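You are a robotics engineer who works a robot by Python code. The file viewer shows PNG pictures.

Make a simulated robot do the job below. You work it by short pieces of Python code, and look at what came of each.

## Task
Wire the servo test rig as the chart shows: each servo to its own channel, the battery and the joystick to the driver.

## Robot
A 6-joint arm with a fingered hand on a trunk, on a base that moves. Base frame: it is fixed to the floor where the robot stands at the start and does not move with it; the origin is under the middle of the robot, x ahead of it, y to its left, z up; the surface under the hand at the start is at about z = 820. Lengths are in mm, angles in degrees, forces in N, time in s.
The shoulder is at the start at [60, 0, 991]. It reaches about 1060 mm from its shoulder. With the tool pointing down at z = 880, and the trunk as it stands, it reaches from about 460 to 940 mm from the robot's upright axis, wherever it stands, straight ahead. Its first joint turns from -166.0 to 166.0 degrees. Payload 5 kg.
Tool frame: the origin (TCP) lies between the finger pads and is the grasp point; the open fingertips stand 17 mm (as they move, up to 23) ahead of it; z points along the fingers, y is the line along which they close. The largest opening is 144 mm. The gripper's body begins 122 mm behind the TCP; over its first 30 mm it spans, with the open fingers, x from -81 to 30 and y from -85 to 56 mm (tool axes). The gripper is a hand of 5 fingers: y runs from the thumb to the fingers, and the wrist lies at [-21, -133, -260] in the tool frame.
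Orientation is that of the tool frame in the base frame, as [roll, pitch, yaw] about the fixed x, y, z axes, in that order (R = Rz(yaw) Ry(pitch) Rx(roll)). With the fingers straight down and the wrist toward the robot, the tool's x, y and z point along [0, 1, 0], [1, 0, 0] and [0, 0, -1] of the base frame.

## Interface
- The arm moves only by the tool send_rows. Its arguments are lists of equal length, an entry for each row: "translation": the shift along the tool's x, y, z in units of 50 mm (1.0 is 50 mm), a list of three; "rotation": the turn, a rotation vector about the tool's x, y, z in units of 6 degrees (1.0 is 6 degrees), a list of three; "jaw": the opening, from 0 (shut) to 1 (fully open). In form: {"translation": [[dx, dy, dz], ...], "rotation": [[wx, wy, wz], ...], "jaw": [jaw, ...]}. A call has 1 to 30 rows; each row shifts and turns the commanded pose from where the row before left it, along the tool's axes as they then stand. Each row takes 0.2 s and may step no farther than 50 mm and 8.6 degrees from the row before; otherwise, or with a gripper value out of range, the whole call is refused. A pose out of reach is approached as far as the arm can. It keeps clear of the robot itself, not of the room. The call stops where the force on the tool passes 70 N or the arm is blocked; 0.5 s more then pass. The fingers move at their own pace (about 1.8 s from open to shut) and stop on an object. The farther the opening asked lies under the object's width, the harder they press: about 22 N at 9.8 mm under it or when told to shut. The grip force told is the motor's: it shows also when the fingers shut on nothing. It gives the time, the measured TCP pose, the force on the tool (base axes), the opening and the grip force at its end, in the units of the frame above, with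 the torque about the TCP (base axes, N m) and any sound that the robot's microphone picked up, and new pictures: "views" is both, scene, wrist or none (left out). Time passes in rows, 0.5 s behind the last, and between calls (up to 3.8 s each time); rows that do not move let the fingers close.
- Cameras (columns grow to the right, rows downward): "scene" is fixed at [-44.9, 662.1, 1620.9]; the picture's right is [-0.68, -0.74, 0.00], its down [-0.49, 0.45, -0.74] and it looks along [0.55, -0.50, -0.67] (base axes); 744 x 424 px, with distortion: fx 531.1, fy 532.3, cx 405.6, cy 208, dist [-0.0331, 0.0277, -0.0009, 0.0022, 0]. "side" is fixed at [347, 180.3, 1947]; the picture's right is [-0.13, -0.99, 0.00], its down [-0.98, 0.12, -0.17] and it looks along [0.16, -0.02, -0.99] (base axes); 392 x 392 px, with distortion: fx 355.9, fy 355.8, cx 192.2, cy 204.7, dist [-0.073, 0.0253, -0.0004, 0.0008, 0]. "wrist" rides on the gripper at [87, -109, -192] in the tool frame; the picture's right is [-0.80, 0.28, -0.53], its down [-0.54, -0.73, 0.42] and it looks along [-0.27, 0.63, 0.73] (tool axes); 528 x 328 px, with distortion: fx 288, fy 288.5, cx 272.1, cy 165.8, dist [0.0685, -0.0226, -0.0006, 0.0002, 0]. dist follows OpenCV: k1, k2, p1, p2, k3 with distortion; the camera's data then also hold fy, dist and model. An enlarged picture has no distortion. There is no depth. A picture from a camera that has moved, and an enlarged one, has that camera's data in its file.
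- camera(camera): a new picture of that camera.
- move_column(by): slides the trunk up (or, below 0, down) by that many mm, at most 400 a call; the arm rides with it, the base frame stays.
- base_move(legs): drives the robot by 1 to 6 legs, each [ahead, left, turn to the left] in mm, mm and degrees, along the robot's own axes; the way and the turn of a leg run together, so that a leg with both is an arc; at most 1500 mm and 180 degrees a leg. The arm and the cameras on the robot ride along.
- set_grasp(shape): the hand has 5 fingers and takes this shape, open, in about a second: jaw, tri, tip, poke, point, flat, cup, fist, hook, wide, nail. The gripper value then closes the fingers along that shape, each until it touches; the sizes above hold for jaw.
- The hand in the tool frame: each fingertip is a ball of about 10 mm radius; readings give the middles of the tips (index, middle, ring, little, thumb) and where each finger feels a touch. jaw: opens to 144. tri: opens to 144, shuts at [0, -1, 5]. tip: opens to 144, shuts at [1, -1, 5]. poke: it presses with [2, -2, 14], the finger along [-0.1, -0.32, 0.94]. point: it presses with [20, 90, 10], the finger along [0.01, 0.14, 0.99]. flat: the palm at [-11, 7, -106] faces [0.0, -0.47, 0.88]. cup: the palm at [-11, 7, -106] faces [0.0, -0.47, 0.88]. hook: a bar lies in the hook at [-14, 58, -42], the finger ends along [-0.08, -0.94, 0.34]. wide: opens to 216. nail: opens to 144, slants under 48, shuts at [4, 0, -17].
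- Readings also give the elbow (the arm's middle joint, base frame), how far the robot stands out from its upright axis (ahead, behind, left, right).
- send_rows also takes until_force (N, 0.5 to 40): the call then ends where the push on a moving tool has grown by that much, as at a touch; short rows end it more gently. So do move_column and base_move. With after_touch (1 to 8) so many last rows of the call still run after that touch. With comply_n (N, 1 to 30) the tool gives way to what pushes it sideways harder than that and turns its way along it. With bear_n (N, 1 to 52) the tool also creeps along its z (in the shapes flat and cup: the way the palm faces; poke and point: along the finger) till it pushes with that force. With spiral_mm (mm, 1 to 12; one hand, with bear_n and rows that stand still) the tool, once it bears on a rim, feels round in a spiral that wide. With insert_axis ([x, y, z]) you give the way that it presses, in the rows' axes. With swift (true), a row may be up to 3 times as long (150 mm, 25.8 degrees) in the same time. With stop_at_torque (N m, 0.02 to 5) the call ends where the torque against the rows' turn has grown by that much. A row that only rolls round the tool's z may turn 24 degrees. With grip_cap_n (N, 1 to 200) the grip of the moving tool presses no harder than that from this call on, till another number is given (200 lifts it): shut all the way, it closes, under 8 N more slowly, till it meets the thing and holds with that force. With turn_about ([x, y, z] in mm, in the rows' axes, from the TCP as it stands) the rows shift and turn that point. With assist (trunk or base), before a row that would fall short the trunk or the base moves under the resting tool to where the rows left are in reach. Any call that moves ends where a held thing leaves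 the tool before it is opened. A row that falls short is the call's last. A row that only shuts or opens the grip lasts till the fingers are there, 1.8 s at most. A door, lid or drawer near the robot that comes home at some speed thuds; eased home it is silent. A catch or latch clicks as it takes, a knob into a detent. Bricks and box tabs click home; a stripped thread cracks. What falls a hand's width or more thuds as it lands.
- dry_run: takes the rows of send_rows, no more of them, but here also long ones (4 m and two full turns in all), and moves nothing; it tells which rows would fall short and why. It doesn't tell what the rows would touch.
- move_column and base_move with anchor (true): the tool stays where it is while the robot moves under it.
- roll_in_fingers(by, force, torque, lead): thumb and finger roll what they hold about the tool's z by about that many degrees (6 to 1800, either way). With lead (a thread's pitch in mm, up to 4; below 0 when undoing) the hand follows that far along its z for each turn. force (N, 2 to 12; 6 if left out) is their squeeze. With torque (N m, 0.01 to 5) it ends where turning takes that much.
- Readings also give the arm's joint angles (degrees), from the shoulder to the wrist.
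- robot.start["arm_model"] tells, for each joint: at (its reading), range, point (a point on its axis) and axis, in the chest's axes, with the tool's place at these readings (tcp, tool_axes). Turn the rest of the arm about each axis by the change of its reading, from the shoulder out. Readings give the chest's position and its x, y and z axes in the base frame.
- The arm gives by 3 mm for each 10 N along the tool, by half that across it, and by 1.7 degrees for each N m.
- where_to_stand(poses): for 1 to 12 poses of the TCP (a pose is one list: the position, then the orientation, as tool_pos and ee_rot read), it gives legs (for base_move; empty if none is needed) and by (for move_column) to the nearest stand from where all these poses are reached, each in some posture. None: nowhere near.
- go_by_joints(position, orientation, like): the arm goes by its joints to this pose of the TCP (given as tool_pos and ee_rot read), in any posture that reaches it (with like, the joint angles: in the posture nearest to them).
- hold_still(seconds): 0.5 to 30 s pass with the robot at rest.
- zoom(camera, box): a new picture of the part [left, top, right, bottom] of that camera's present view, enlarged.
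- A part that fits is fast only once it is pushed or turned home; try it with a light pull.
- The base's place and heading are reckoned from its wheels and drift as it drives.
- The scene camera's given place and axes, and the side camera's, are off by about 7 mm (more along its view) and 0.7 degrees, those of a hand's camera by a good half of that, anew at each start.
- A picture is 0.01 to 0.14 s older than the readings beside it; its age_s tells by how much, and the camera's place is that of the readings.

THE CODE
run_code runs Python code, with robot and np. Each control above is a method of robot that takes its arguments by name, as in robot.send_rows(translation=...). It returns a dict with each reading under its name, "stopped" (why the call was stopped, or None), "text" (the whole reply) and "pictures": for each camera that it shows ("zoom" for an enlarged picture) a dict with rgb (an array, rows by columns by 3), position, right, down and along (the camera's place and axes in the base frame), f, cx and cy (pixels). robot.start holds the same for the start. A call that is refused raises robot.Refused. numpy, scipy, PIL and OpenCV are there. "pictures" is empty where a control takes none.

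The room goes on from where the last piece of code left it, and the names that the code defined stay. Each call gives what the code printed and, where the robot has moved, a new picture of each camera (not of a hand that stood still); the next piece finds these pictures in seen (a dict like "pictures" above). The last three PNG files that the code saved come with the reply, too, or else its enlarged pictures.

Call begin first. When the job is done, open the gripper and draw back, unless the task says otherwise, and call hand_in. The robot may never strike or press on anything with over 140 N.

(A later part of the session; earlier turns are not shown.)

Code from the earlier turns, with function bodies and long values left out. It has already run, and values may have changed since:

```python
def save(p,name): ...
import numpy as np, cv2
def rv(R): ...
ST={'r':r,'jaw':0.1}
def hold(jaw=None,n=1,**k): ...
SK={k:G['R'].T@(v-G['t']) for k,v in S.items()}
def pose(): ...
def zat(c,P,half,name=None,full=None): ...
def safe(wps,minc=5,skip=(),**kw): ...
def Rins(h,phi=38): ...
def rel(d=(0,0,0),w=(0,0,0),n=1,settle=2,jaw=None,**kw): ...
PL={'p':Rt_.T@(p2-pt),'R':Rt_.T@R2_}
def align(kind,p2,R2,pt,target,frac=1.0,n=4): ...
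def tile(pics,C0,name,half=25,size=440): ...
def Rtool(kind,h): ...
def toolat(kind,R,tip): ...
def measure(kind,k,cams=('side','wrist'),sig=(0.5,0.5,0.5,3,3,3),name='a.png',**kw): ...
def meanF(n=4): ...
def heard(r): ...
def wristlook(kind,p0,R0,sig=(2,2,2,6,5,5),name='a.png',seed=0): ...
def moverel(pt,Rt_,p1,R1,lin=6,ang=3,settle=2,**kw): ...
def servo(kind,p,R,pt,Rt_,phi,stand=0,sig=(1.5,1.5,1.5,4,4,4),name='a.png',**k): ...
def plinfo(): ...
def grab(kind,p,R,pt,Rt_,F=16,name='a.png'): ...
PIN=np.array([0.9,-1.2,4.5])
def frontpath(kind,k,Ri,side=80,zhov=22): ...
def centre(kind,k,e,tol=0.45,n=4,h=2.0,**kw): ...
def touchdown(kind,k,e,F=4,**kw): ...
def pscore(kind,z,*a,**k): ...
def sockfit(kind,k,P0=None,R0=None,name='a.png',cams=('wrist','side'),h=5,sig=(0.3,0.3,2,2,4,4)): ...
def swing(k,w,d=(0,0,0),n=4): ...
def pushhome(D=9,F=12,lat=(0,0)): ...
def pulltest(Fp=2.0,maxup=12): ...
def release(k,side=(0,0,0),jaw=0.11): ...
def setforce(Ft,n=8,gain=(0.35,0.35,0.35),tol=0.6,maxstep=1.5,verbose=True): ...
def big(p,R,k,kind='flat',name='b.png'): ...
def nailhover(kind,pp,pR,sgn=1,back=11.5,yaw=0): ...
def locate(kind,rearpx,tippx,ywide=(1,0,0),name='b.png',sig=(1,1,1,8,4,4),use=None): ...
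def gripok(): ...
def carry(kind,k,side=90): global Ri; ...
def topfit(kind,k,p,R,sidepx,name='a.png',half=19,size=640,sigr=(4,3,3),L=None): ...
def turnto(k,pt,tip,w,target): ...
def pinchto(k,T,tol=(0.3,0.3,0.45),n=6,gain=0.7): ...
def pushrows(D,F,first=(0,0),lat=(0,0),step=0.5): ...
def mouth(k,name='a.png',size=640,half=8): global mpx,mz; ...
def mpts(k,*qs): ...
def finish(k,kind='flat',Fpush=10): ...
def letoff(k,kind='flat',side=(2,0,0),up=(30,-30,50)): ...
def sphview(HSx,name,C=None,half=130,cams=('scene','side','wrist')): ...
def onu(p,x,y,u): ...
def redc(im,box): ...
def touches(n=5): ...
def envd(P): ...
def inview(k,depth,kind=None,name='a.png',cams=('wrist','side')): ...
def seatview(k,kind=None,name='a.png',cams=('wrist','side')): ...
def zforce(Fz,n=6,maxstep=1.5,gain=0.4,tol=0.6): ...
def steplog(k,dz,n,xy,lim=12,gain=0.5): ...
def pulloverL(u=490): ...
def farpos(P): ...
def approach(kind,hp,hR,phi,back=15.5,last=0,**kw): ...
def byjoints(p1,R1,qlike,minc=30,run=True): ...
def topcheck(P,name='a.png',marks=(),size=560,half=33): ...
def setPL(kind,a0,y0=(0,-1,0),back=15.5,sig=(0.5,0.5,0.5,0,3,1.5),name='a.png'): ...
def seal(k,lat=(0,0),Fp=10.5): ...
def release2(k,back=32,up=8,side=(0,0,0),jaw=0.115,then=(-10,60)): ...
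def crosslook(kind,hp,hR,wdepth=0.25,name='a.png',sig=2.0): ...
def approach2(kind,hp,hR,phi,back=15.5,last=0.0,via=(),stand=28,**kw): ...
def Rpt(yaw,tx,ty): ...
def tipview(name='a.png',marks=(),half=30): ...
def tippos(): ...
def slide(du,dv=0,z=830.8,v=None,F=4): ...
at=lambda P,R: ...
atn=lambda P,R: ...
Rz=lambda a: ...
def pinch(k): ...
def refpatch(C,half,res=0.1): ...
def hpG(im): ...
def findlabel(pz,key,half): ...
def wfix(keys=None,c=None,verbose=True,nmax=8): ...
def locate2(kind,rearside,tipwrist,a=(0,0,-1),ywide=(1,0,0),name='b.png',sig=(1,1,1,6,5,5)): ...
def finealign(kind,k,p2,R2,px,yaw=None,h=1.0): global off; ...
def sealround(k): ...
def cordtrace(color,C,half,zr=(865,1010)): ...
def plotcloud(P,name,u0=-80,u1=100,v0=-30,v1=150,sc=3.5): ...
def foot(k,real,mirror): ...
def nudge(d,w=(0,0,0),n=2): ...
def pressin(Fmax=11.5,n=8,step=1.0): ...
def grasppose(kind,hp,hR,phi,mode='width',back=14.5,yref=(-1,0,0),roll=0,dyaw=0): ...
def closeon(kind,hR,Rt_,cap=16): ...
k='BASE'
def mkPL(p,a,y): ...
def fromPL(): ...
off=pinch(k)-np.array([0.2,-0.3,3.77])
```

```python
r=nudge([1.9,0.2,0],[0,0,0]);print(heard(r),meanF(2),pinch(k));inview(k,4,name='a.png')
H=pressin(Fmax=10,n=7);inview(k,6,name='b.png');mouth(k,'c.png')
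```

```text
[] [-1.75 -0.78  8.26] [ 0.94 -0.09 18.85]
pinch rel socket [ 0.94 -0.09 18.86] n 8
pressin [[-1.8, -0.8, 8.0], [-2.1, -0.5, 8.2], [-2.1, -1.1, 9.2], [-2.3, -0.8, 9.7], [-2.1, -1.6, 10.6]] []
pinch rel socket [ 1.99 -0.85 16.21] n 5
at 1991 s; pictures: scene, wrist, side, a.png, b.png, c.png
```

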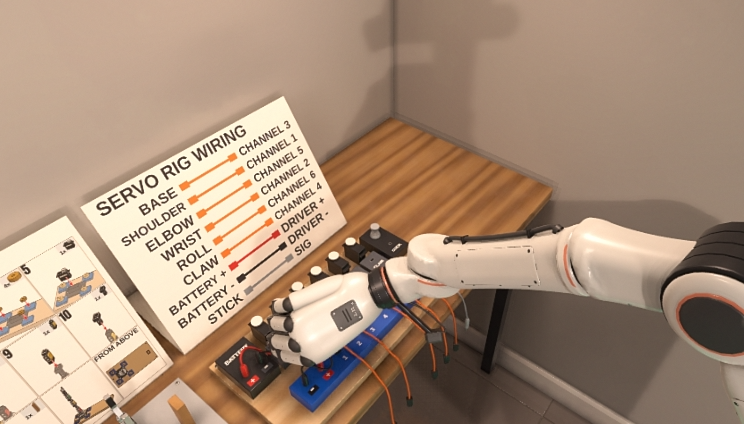

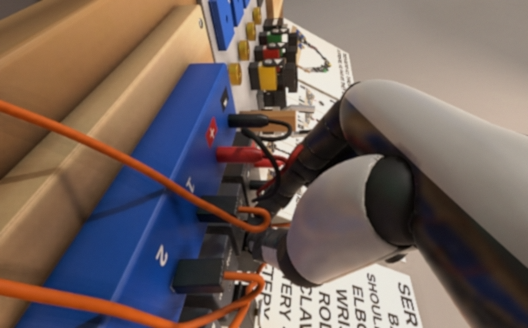

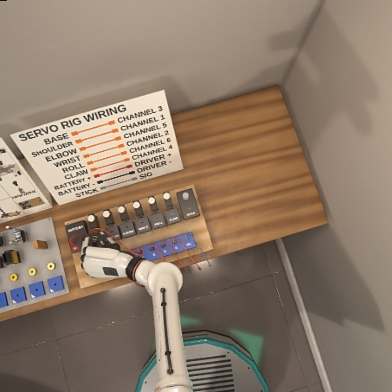

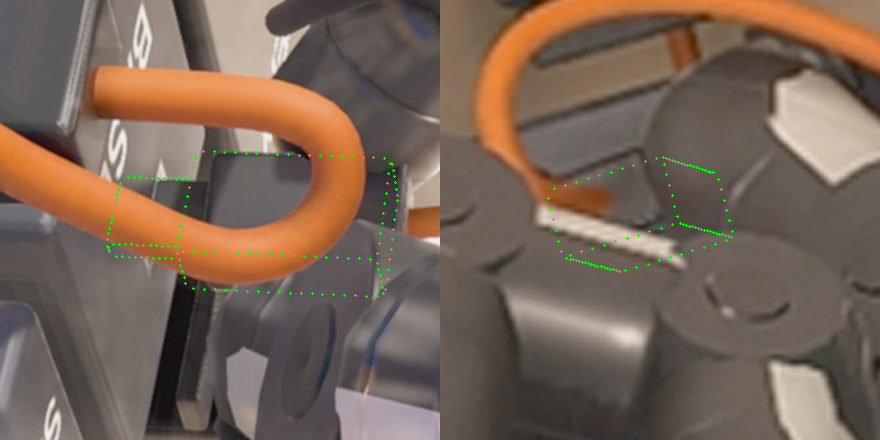

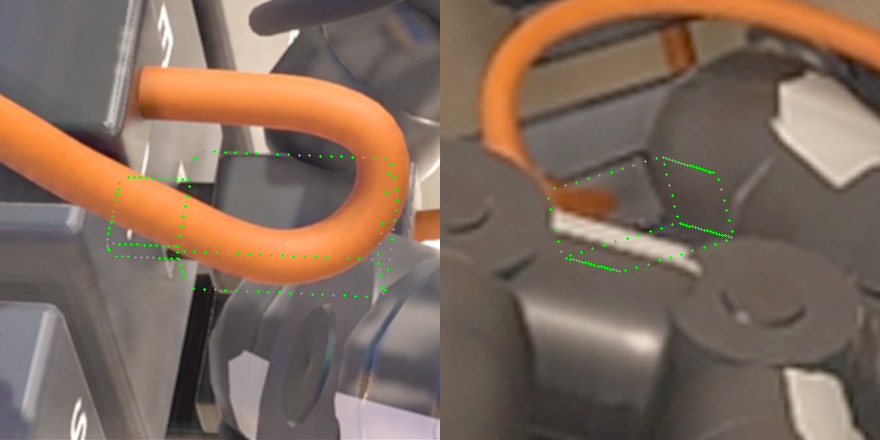

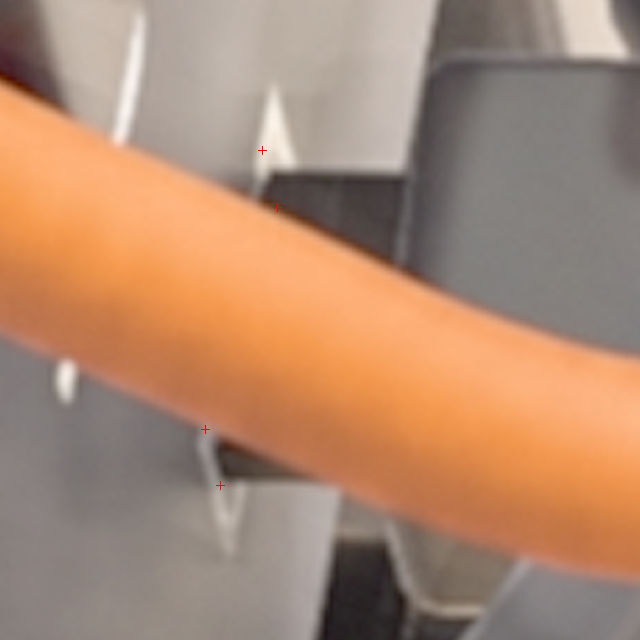

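```python
hold(0.0,n=1,grip_cap_n=20)
r=nudge([-0.2,-0.8,0],[0,3,-1.5],n=3);print(heard(r),meanF(2),heard(ST['r']),pinch(k))
H=pressin(Fmax=11.5,n=6);inview(k,7.8,name='b.png');mouth(k,'c.png');print(ST['r']['touch'])
```

```text
[] [-0.11 -0.39  7.46] [] [ 2.33 -1.6  13.83]
pressin [[-0.5, 0.0, 7.7], [-0.4, -0.6, 8.9], [-1.0, 0.7, 9.1], [-1.3, 0.9, 7.9]] ['heard: snap']
pinch rel socket [ 2.62 -2.31 10.96] n 5
[[0.8, 7.8, 5.9], None, None, None, [-1.9, -4.4, 4.6]]
at 1996 s; pictures: scene, wrist, side, b.png, c.png
```

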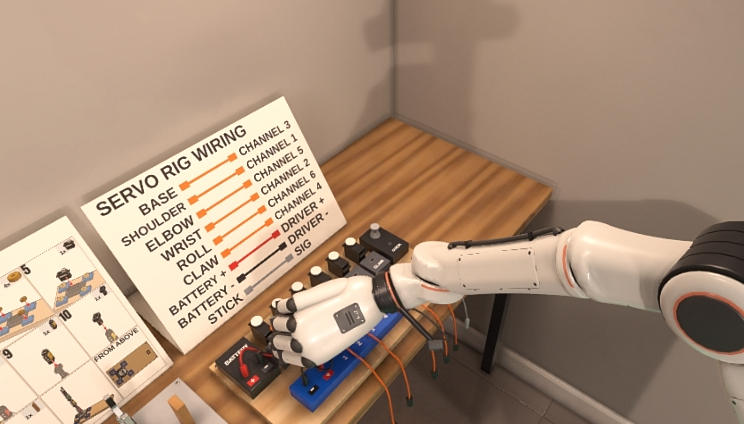

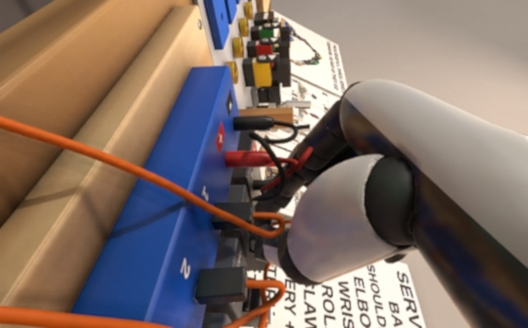

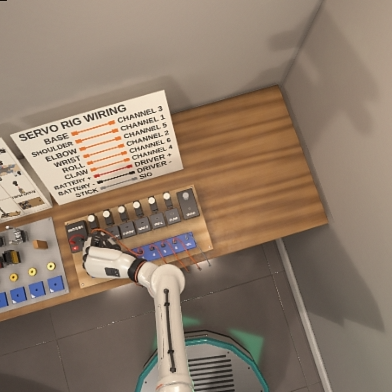

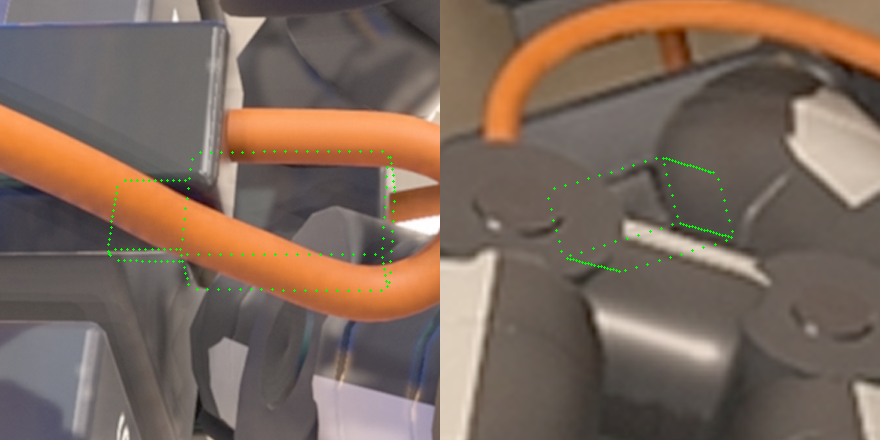

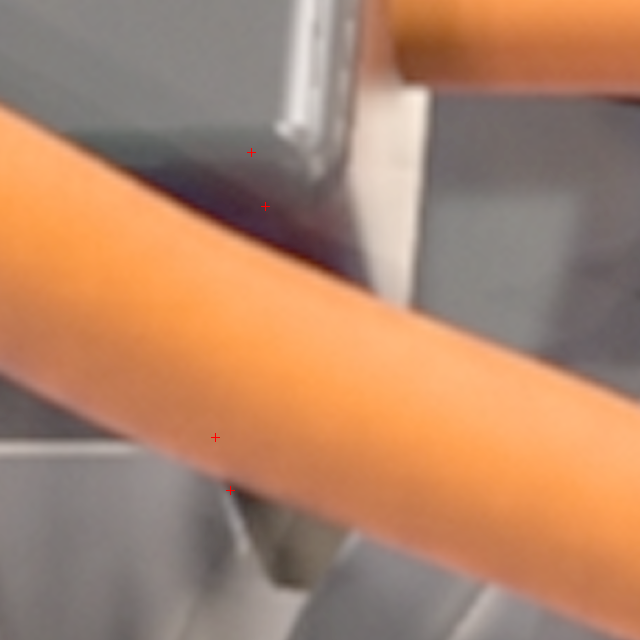

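```python
def finish(k,away=(100,-150,55),jaw=0.115):
    zforce(10,n=3,maxstep=1.0,tol=1.2)
    zforce(0,maxstep=2.0,n=7,tol=1.0);zforce(-3,maxstep=0.7,n=7,tol=0.7);seatview(k,name='c.png');print(ST['r']['touch'])
    zforce(6,maxstep=2.2,n=5,tol=1.5);rel([0,0,1.8],n=1)
    r=release(k,jaw=jaw)
    if not r['stopped']:
        p,R=pose();r=safe([(p+[10,-20,55],R),(p+np.array(away),R)],lin=15,until_force=4)
    seatview(k,cams=('scene','side'),name='b.png');zat('scene',[SK[k][0]+30,30,890],130,'a.png')
finish(k,away=(120,-170,60))
```

```text
zforce 10 [[-1.1, 0.7, 7.6], [-1.4, 0.6, 9.0]] []
zforce 0 [[-1.2, 0.8, 8.9], [0.1, 0.1, 6.2], [-0.3, 0.1, 4.5], [-2.6, 0.7, -0.9]] []
zforce -3 [[-2.3, 0.5, -1.3], [-2.7, 1.3, -2.8]] []
[[0.5, 7.4, 6.0], None, None, None, [0.2, -4.5, 5.5]]
zforce 6 [[-2.8, 1.2, -3.0], [-2.7, 0.6, 0.7], [-2.8, 0.2, 5.1]] []
z 897.8 p [34.54 65.84] F [-0.31 -0.05 -0.2 ] w 16.8 g 0.1 touch None | None | []
z 957.1 p [36.12 49.54] F [ 0.38 -0.17  0.1 ] w 16.8 g 0.1 touch None | None | []
check: worst (78.5, 'plugD+', 'h8', [39.0, 43.0, 975.0]) maxjstep 3.1 ikerr 0.0 qend [ 19.  -1.   0. 123. -79. -83.  33.] min|J6| 62.0
t 2024.9 p [ 157.94 -119.98 1015.13] x [-0.16 -0.63 -0.76] z [-0.16  0.77 -0.61] F [ 0.08 -0.72  0.6 ] w 16.8 g 0.1 q [19.3, -1.1, 0.0, 123.2, -78.3, -83.2, 32.2]
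at 2025 s; pictures: scene, wrist, side, c.png, b.png, a.png
```

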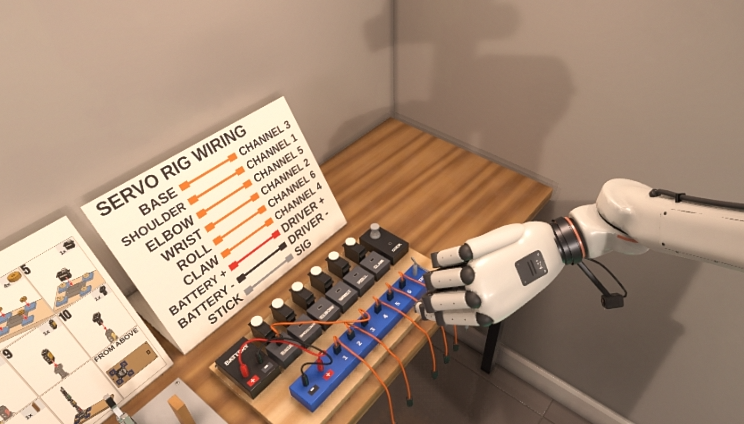

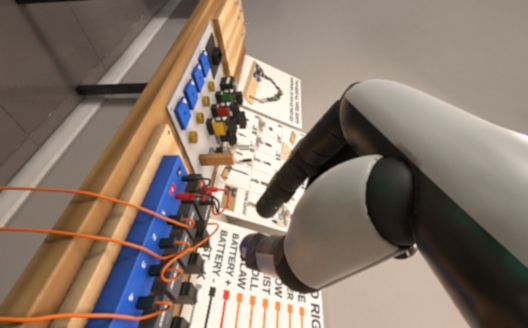

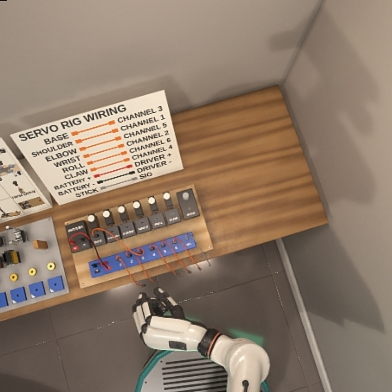

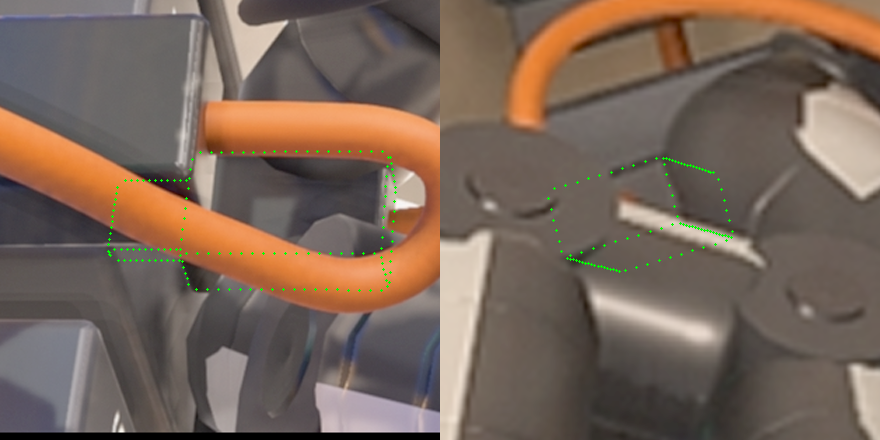

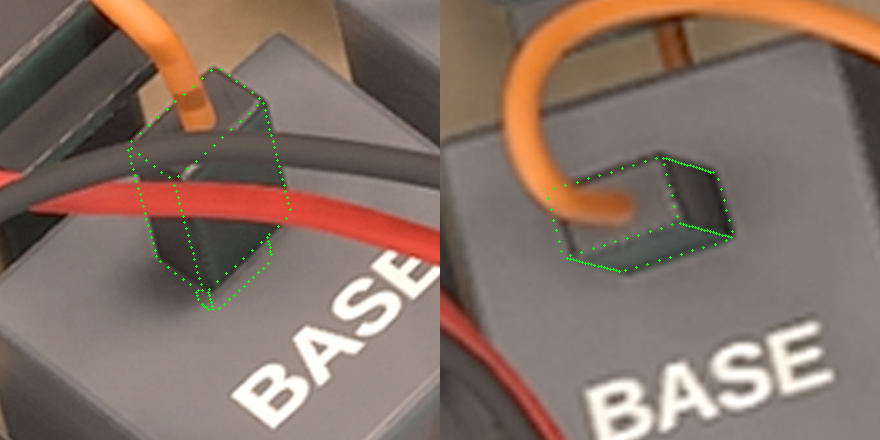

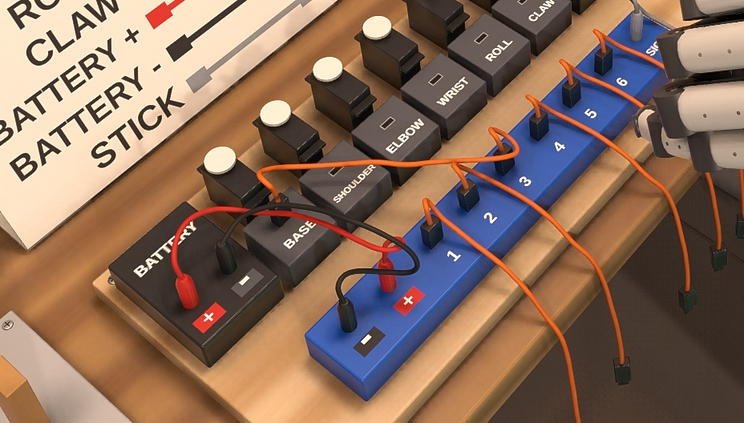

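```python
hold(0.17,n=1,grip_cap_n=200)
R1=Rins([0,1,0],42)
r=safe([(np.array([110,-200,930.]),R1),(np.array([105,-185,735.]),R1)],lin=20)
P,zs,zc=cordtrace('orange',np.array([90,40,900.]),85,zr=(868,950));plotcloud(P,'b.png',u0=0,u1=180)
C=np.array([100,-100,690.]);pics=[zat(c,C,35) for c in('side','wrist')];pxf=tile(pics,C,'a.png',half=35,size=560);save(zs,'c.png')
```

```text
check: worst (94.8, 'table', 'h8', [106.0, -189.0, 784.0]) maxjstep 6.2 ikerr 0.0 qend [  9.  20.   0. 144. -58. -61. -27.] min|J6| 58.0
t 2029.4 p [ 105.34 -188.6   734.63] x [-0.   -0.67 -0.75] z [-0.    0.75 -0.67] F [-0.38 -0.44  0.8 ] w 22.8 g 0.0 q [9.3, 20.2, 0.0, 144.3, -57.9, -61.5, -27.4]
at 2029 s; pictures: scene, wrist, side, b.png, a.png, c.png
```

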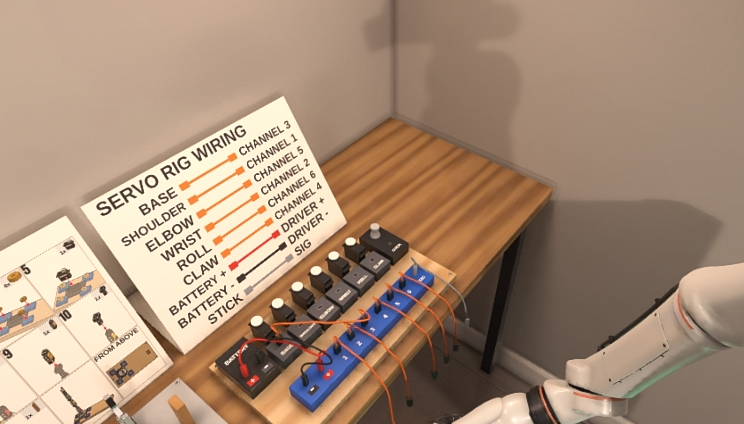

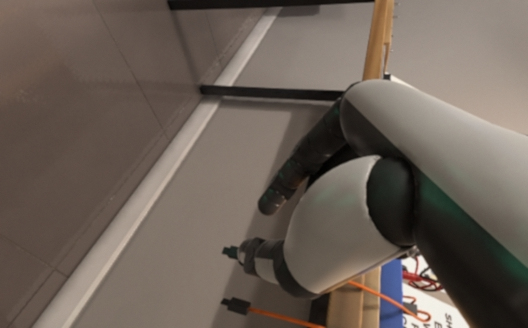

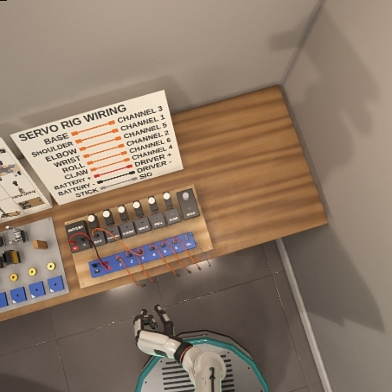

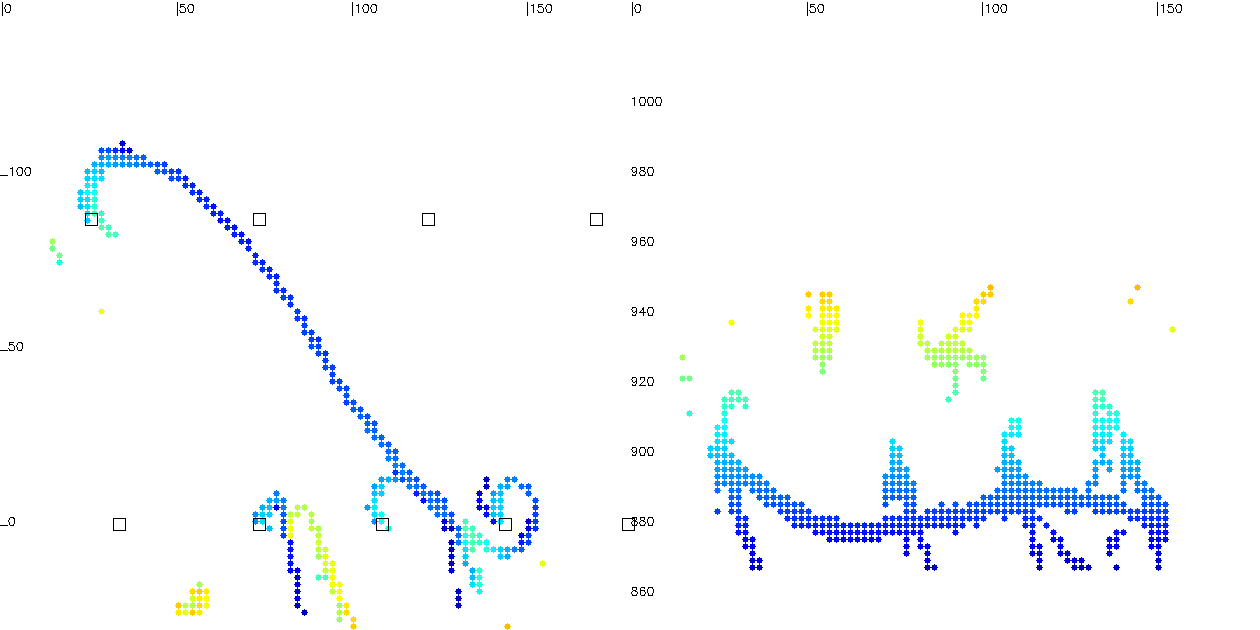

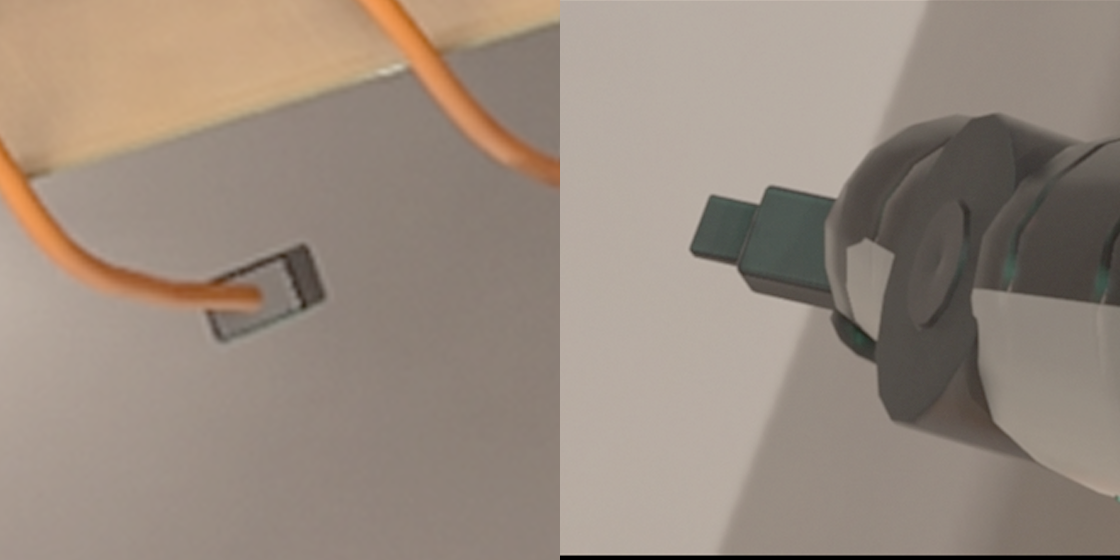

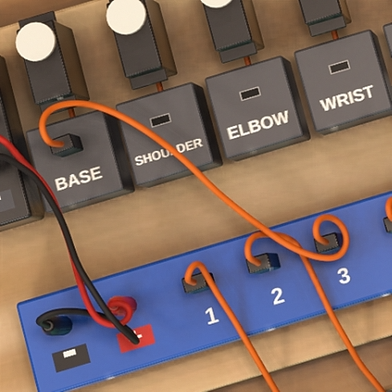

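```python
hp,hR=locate2('flat',(254,297),(700,224),ywide=(0.99,0.12,0),sig=(1,1,1,6,4,4))
pt,Rt_=approach2('flat',hp,hR,40,stand=22,roll=5,dyaw=0);print(meanF(2))
```

```text
rear [  97.35 -100.98  697.55] [0.16, 0.16]
plug [  97.25 -101.62  677.69] d [-0.1  -0.64  0.15] hand off [-0.1  -0.42 -0.28] score 0.51 axis [ 0.03 -0.06 -1.  ] wide [0.99 0.13 0.02]
grasp clearance [(20.3, 'table', 'h26'), (55.5, 'board', 'h26')]
check: worst (35.4, 'table', 'h26', [99.0, -119.0, 712.0]) maxjstep 4.9 ikerr 0.0 qend [  8.  32.   0. 127. -68. -65. -15.] min|J6| 63.0
t 2031.4 p [  97.41 -115.63  710.33] x [ 0.04 -0.69 -0.72] z [-0.13  0.71 -0.69] F [ 1.38 -0.24 -0.1 ] w 22.8 g 0.0 q [7.9, 32.5, 0.0, 126.6, -68.4, -64.5, -15.0] 
plug [ 95.56 -97.91 675.35] d [-1.68  3.72 -2.35] hand off [0. 0. 0.] score 0.52 axis [ 0.03 -0.05 -1.  ] wide [0.99 0.11 0.03]
   to go [ 1.58 -3.53  6.68]
plug [ 95.61 -98.57 675.47] d [-1.64  3.05 -2.23] hand off [0. 0. 0.] score 0.48 axis [ 0.03 -0.05 -1.  ] wide [0.99 0.11 0.03]
   to go [ 0.05 -0.67 11.93]
plug [ 96.09 -98.96 675.82] d [-1.16  2.66 -1.87] hand off [0. 0. 0.] score 0.53 axis [ 0.03 -0.05 -1.  ] wide [0.99 0.11 0.03]
   to go [-0.87  0.93  0.07]
plug [ 95.65 -98.88 676.23] d [-1.59  2.74 -1.47] hand off [0. 0. 0.] score 0.52 axis [ 0.04 -0.05 -1.  ] wide [0.99 0.12 0.04]
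== residual [1.19 1.22 0.11] [-0.51  0.18  0.17]
target in tool (reading) [2.2  1.11 4.43]
[-0.23 -0.49  0.18]
at 2034 s; pictures: scene, wrist, side, b.png, c.png, a.png
```

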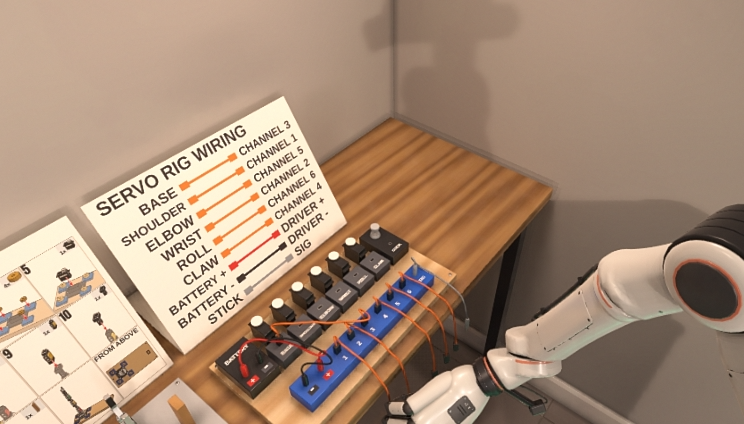

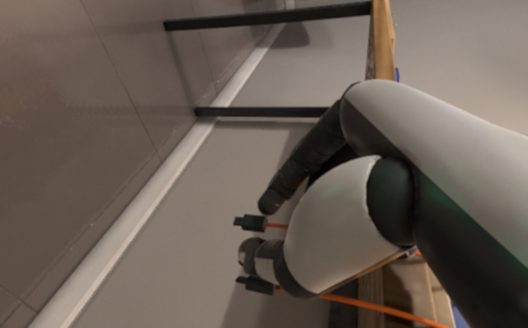

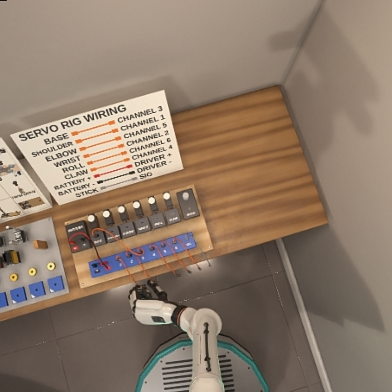

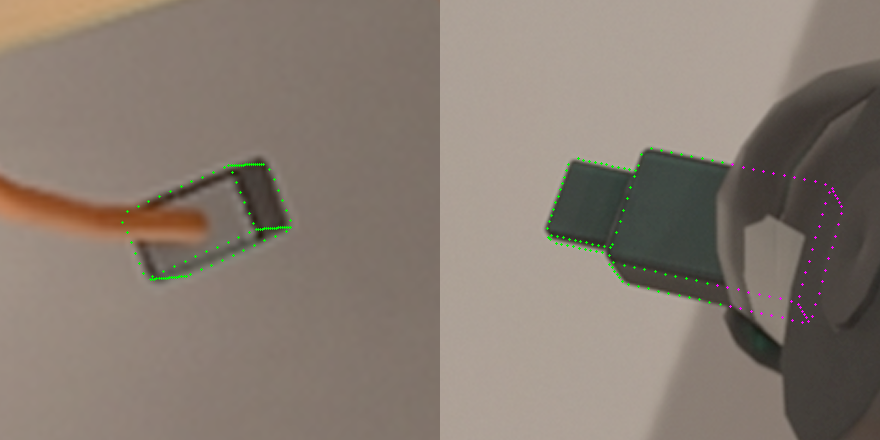

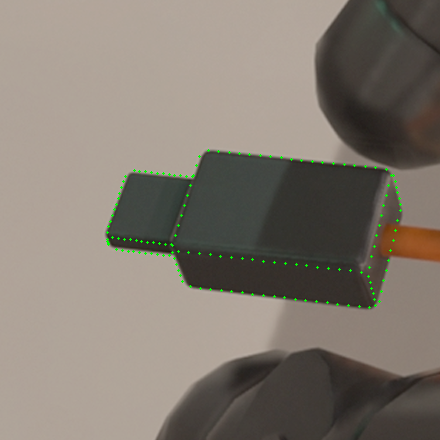

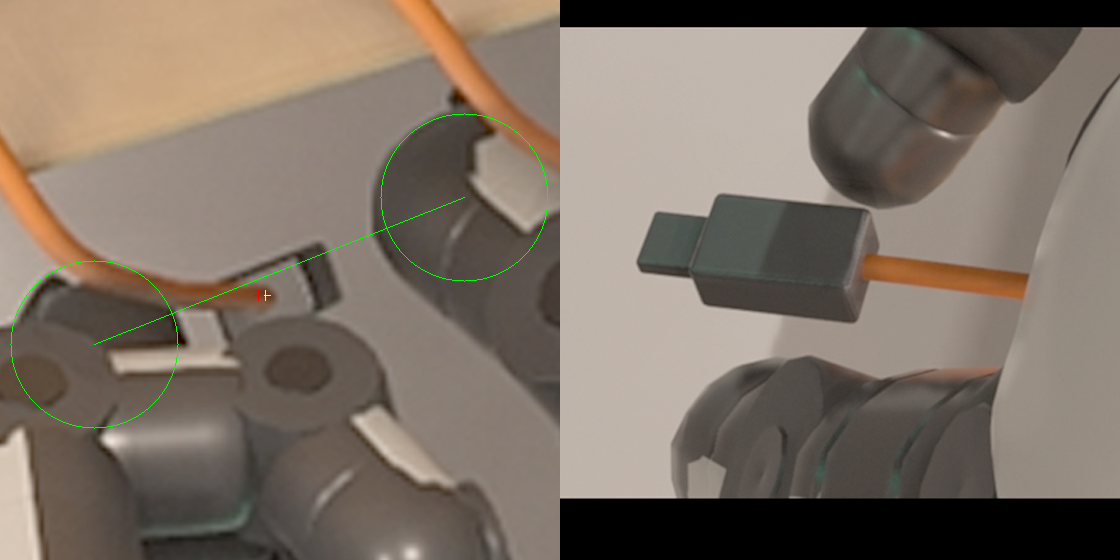

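```python
rel([-0.7,-2.0,-1.0],n=2)
pt,Rt_=crosslook('flat',hp,hR,name='c.png');print(Rt_.T@(hp-15.5*hR[:,0]-pt));topcheck(hp-15.5*hR[:,0],marks=[hp-20*hR[:,0]])
```

```text
plug [ 95.31 -99.24 676.11] d [-1.94  2.38 -1.59] hand off [0. 0. 0.] score 0.53 axis [ 0.04 -0.05 -1.  ] wide [0.99 0.12 0.03]
[ 0.15 -0.15  5.16]
target in tool (reading) [-0.62 -0.02  4.98]
at 2035 s; pictures: scene, wrist, side, c.png, a.png
```

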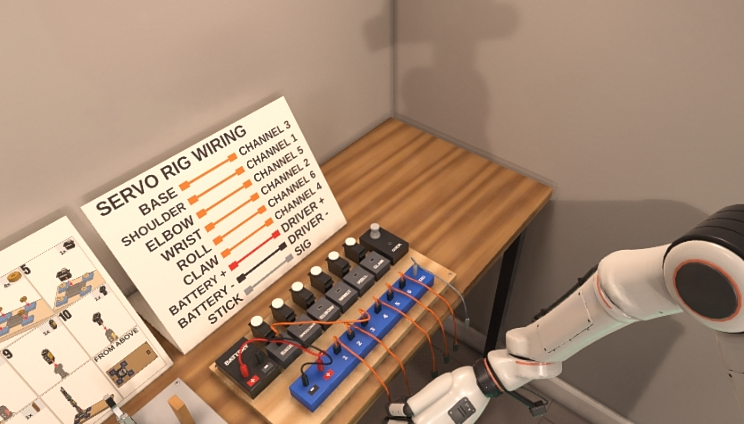

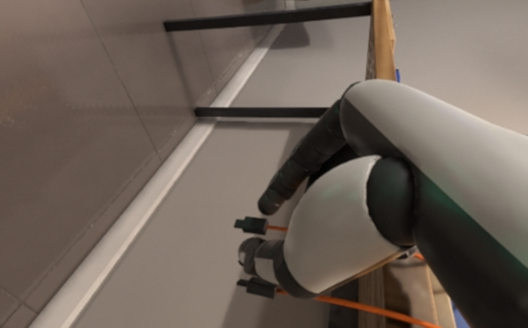

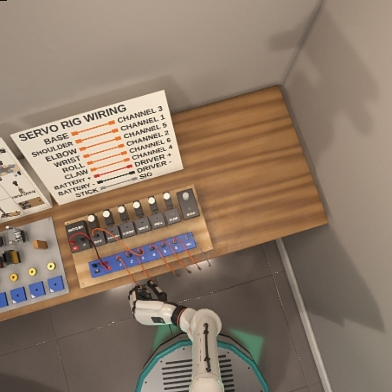

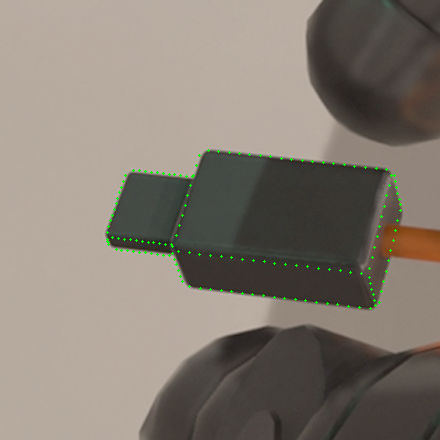

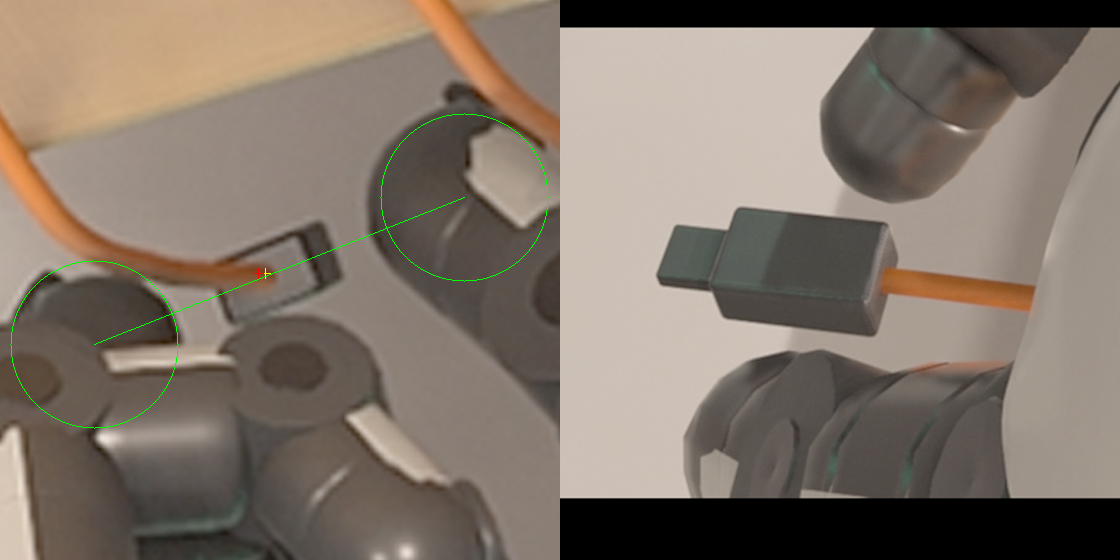

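```python
closeon('flat',hR,Rt_,cap=18)
k='SHOULDER'
p,R=pose();Ri=Rtool('flat',[0,1,0]);print(rv(Ri@Rins([0,1,0],40).T))
r=safe([(p+[0,-22,15],R),(p+[0,-42,60],R),(np.array([100,-150,850.]),Ri),(np.array([105,-135,1000.]),Ri)],lin=10,ang=4);print(gripok());touches(3)
setPL('flat',PL['R'][:,0],y0=PL['R'][:,1],sig=(0.7,0.7,0.7,6,3,3))
zat('scene',[110,-40,920],150,'b.png');topcheck(pose()[0]+pose()[1]@PIN,name='c.png')
```

```text
z 696.1 p [  97.45 -104.68] F [-0.23 -0.16  0.1 ] w 2.8 g 4.9 touch [[1.2, 6.5, 6.6], None, None, None, [-0.2, -6.5, 6.2]] | None | ['mean force: [-0.03, 0.03, 0.13]']
z 696.1 p [  97.45 -104.68] F [-1.28 -0.39  0.2 ] w 4.0 g 18.1 touch [[1.1, 5.9, 5.6], None, None, None, [-0.3, -6.2, 4.8]] | None | ['mean force: [-0.26, -0.37, 0.07]']
touch idx [0.82 6.16 5.14] thumb [-0.1  -5.74  4.82] centres [ 2.  12.7  6.3] [ -0.2 -13.6   3.8] mid [0.36 0.21 4.98]
plug [ 96.72 -99.92 676.95] d [0.82 1.97 0.01] hand off [0. 0. 0.] score 0.48 axis [ 0.04  0.   -1.  ] wide [0.99 0.13 0.04]
in tool [11.72 -2.05 15.28] axis [ 0.72 -0.1   0.68] phi 43.2 wide [-0.08 -1.   -0.06] pinch in plug [-15.28   0.67   0.45]
[-3.21  5.7  -0.16]
check: worst (32.4, 'table', 'h26', [97.0, -116.0, 704.0]) maxjstep 4.6 ikerr 0.0 qend [  9.  -8.   0. 128. -89. -67.  34.] min|J6| 62.0
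t 2046.8 p [ 107.63 -133.6  1003.53] x [-0.08 -0.69 -0.72] z [-0.07  0.73 -0.68] F [ 0.48 -0.18  0.  ] w 4.1 g 18.0 q [9.2, -8.2, 0.0, 127.0, -89.2, -67.9, 35.2] 
True
touch idx [1.17 5.67 4.8 ] thumb [ 0.93 -5.77  4.7 ] centres [ 2.  12.7  6.3] [ -0.2 -13.8   4.2] mid [ 1.05 -0.05  4.75]
plug [ 105.14 -128.46  982.26] d [ 0.55  0.93 -0.15] hand off [0. 0. 0.] score 0.35 axis [ 0.02  0.01 -1.  ] wide [1.   0.01 0.02]
in tool [11.86 -1.69 15.41] axis [ 0.71 -0.12  0.69] phi 44.1 wide [-0.1  -0.99 -0.07] pinch in plug [-15.41   1.39   0.24]
target in tool (reading) [ 0.9 -1.2  4.5]
at 2048 s; pictures: scene, wrist, side, a.png, b.png, c.png
```

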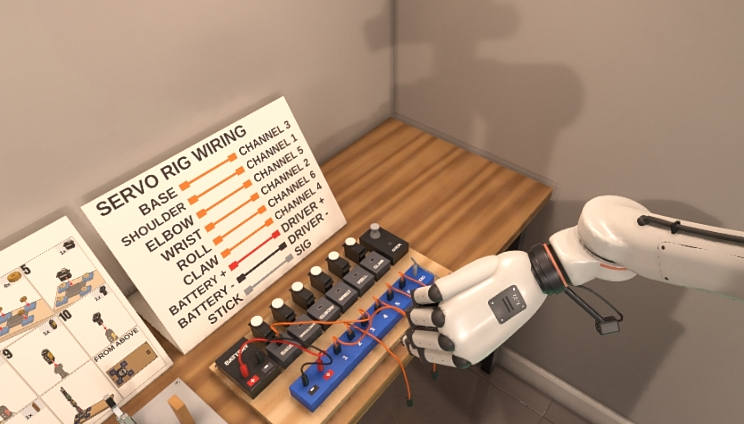

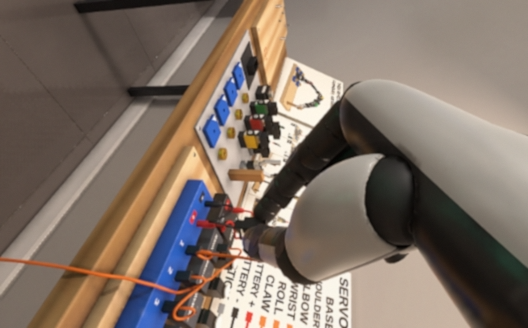

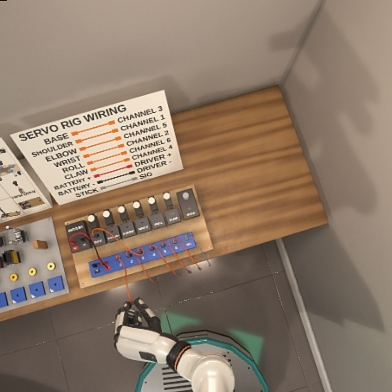

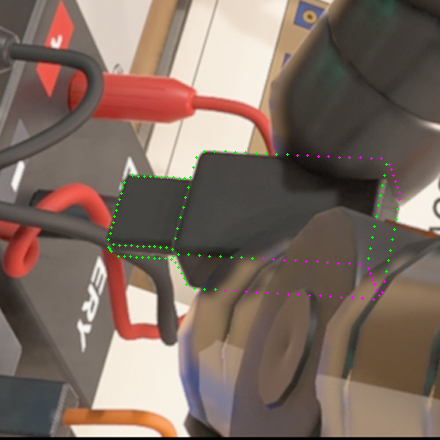

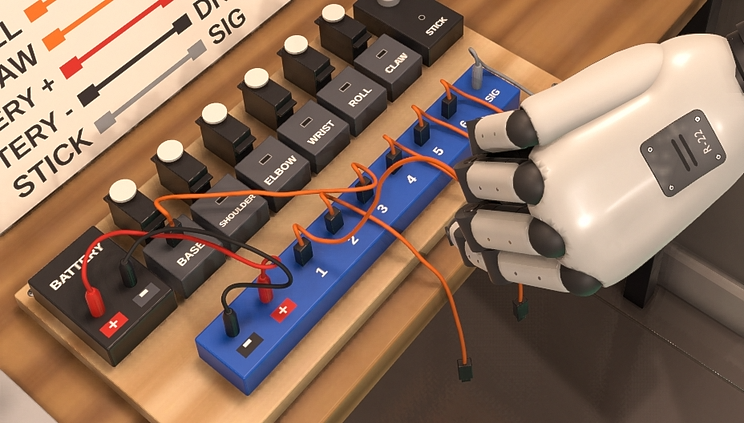

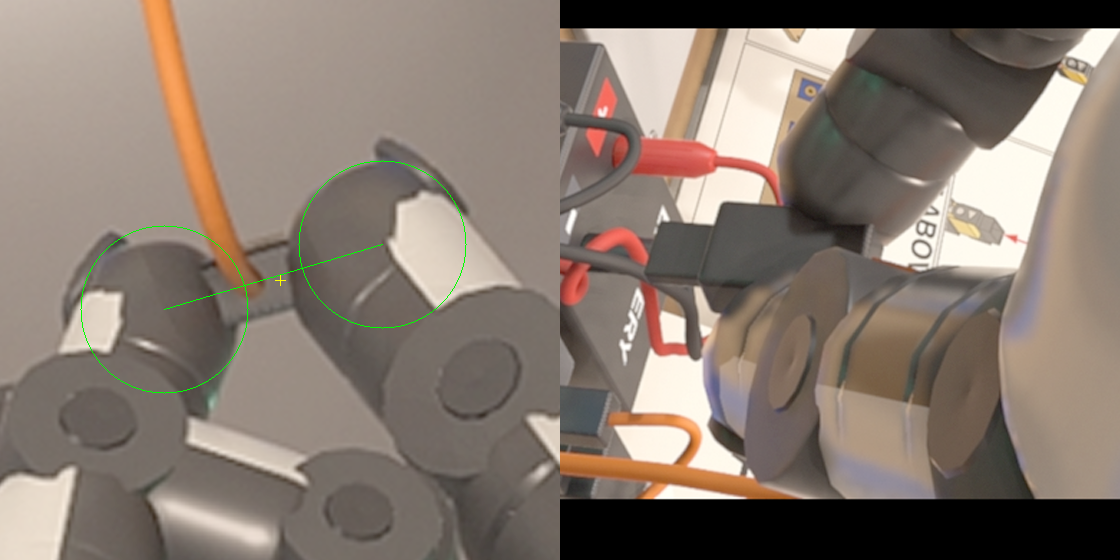

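```python
Ri=Rtool('flat',[0,1,0]);hov=toolat('flat',Ri,SK[k]+[0,0,22]);print(hov,rv(Ri@Rins([0,1,0],43).T))
r=safe([(np.array([150,-75,1020.]),Ri),(np.array([155,10,1020.]),Ri),(np.array([120,85,1000.]),Ri),(np.array([95,94,935.]),Ri)],lin=8,ang=3);print(gripok(),meanF(2))
zat('scene',[80,40,910],120,'a.png');zat('side',[80,50,900],100,'b.png')
```

```text
[ 74.77  84.4  911.52] [-1.01  6.99 -0.98]
check: worst (43.5, 'servos', 'h8', [95.0, 94.0, 935.0]) maxjstep 4.5 ikerr 0.0 qend [  1.  29.   0.  90. -89. -59.  36.] min|J6| 59.0
t 2057.6 p [ 94.44  92.23 935.33] x [-0.1  -0.69 -0.71] z [-0.07  0.72 -0.69] F [-0.51 -0.62  0.3 ] w 3.0 g 17.9 q [1.0, 29.0, 0.0, 90.3, -88.6, -59.6, 35.7] 
True [ 0.21 -0.03  0.2 ]
at 2058 s; pictures: scene, wrist, side, a.png, b.png
```

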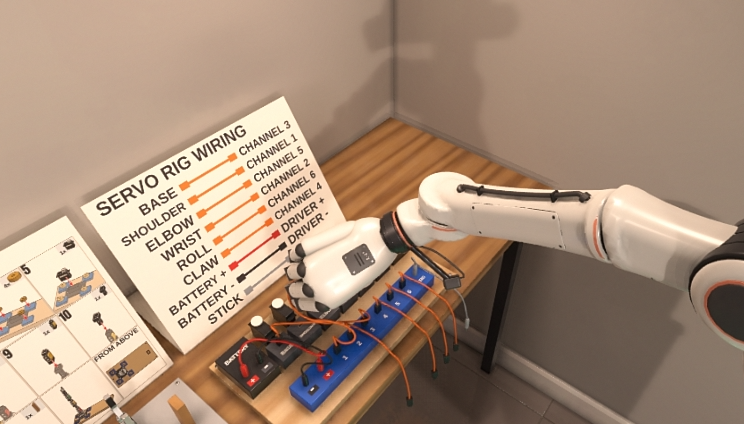

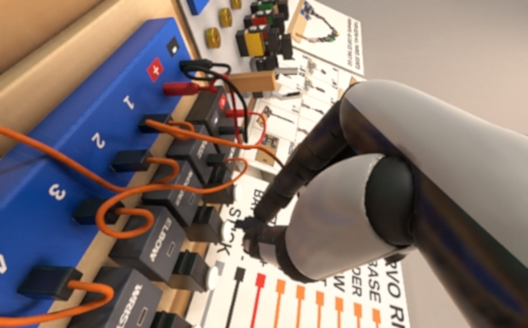

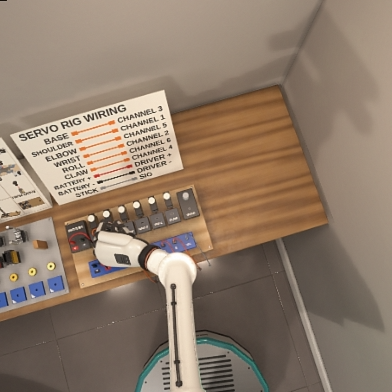

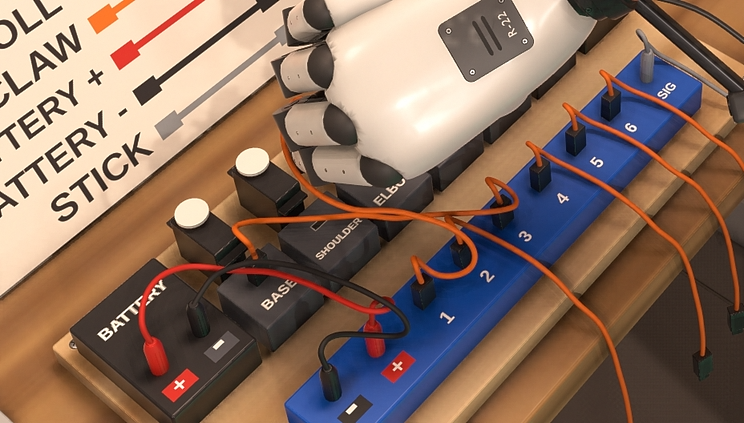

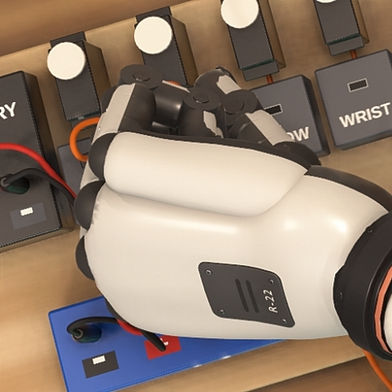

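```python
r=safe([(hov+[12,6,-4],Ri),(hov+[10,5,-14],Ri),(hov+[0,0,-15],Ri)],lin=5,until_force=3);print(meanF(2));touches(2)
p2,R2,pt,e=measure('flat',k,cams=('wrist',),sig=(0.3,0.3,0.3,2,2,2))
align('flat',p2,R2,pt,SK[k]+[0,0,3.5],frac=0.5)
p2,R2,pt,e=measure('flat',k,cams=('wrist',),sig=(0.3,0.3,0.3,2,2,2))
big(p2,R2,k);print(meanF(2))
```

```text
check: worst (15.4, 'servos', 'h8', [85.0, 89.0, 898.0]) maxjstep 2.6 ikerr 0.0 qend [ -1.  30.   0.  95. -84. -56.  28.] min|J6| 56.0
t 2060.9 p [ 72.71  86.2  894.63] x [-0.1  -0.7  -0.71] z [-0.07  0.72 -0.69] F [-0.44 -0.23 -0.2 ] w 3.0 g 18.3 q [-0.9, 30.6, 0.0, 94.0, -84.4, -56.3, 28.3] 
[ 0.13 -0.13 -0.18]
touch idx [0.95 5.9  6.3 ] thumb [ 0.55 -6.    4.85] centres [ 2.  12.7  6.3] [ -0.2 -14.5   5.4] mid [ 0.75 -0.05  5.57]
wfix ['L3', 'L2', 'L1', 'LD+', 'LELBOW', 'ELBOW', 'LD-', 'LSHOULDER', 'LBASE', 'LB-'] of 11 [ 0.6  -1.86  0.09 -0.04 -0.14  0.2 ]
true [ 72.87  86.68 893.39] minus reading [-0.04  0.51 -1.13] [-0.16 -0.23  0.02]
plug [ 71.97  89.43 874.23] d [-0.33  0.    0.15] hand off [0.04 0.17 0.05] score 0.29 axis [-0.04 -0.05 -1.  ] wide [ 1.    0.03 -0.04]
in tool [11.94 -1.32 15.24] axis [ 0.75 -0.08  0.66] phi 41.5 wide [-0.09 -1.   -0.02] w 3.0 g 18.3
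== tip [-2.47  1.83  4.02] skew [ 2.69 -2.15 -1.84]
align d [ 1.92 -2.48 -0.57] w [ 1.35 -1.07 -0.92]
wfix ['L3', 'L2', 'L1', 'LD+', 'LELBOW', 'LD-', 'LSHOULDER', 'LBASE', 'LB-'] of 11 [-0.08 -1.58 -0.84  0.03 -0.08  0.13]
true [ 75.02  82.93 892.52] minus reading [-0.07  0.69 -1.51] [-0.13 -0.14  0.1 ]
plug [ 74.72  86.16 873.35] d [ 0.15  0.18 -0.01] hand off [-0.03 -0.01  0.02] score 0.26 axis [-0.   -0.02 -1.  ] wide [ 1.    0.01 -0.  ]
in tool [11.82 -1.5  15.39] axis [ 0.74 -0.09  0.66] phi 41.7 wide [-0.1  -0.99 -0.03] w 3.0 g 17.9
== tip [ 0.53 -1.23  3.13] skew [ 1.21 -0.26 -0.36]
[-0.38 -0.2   0.3 ]
at 2064 s; pictures: scene, wrist, side, a.png, b.png
```

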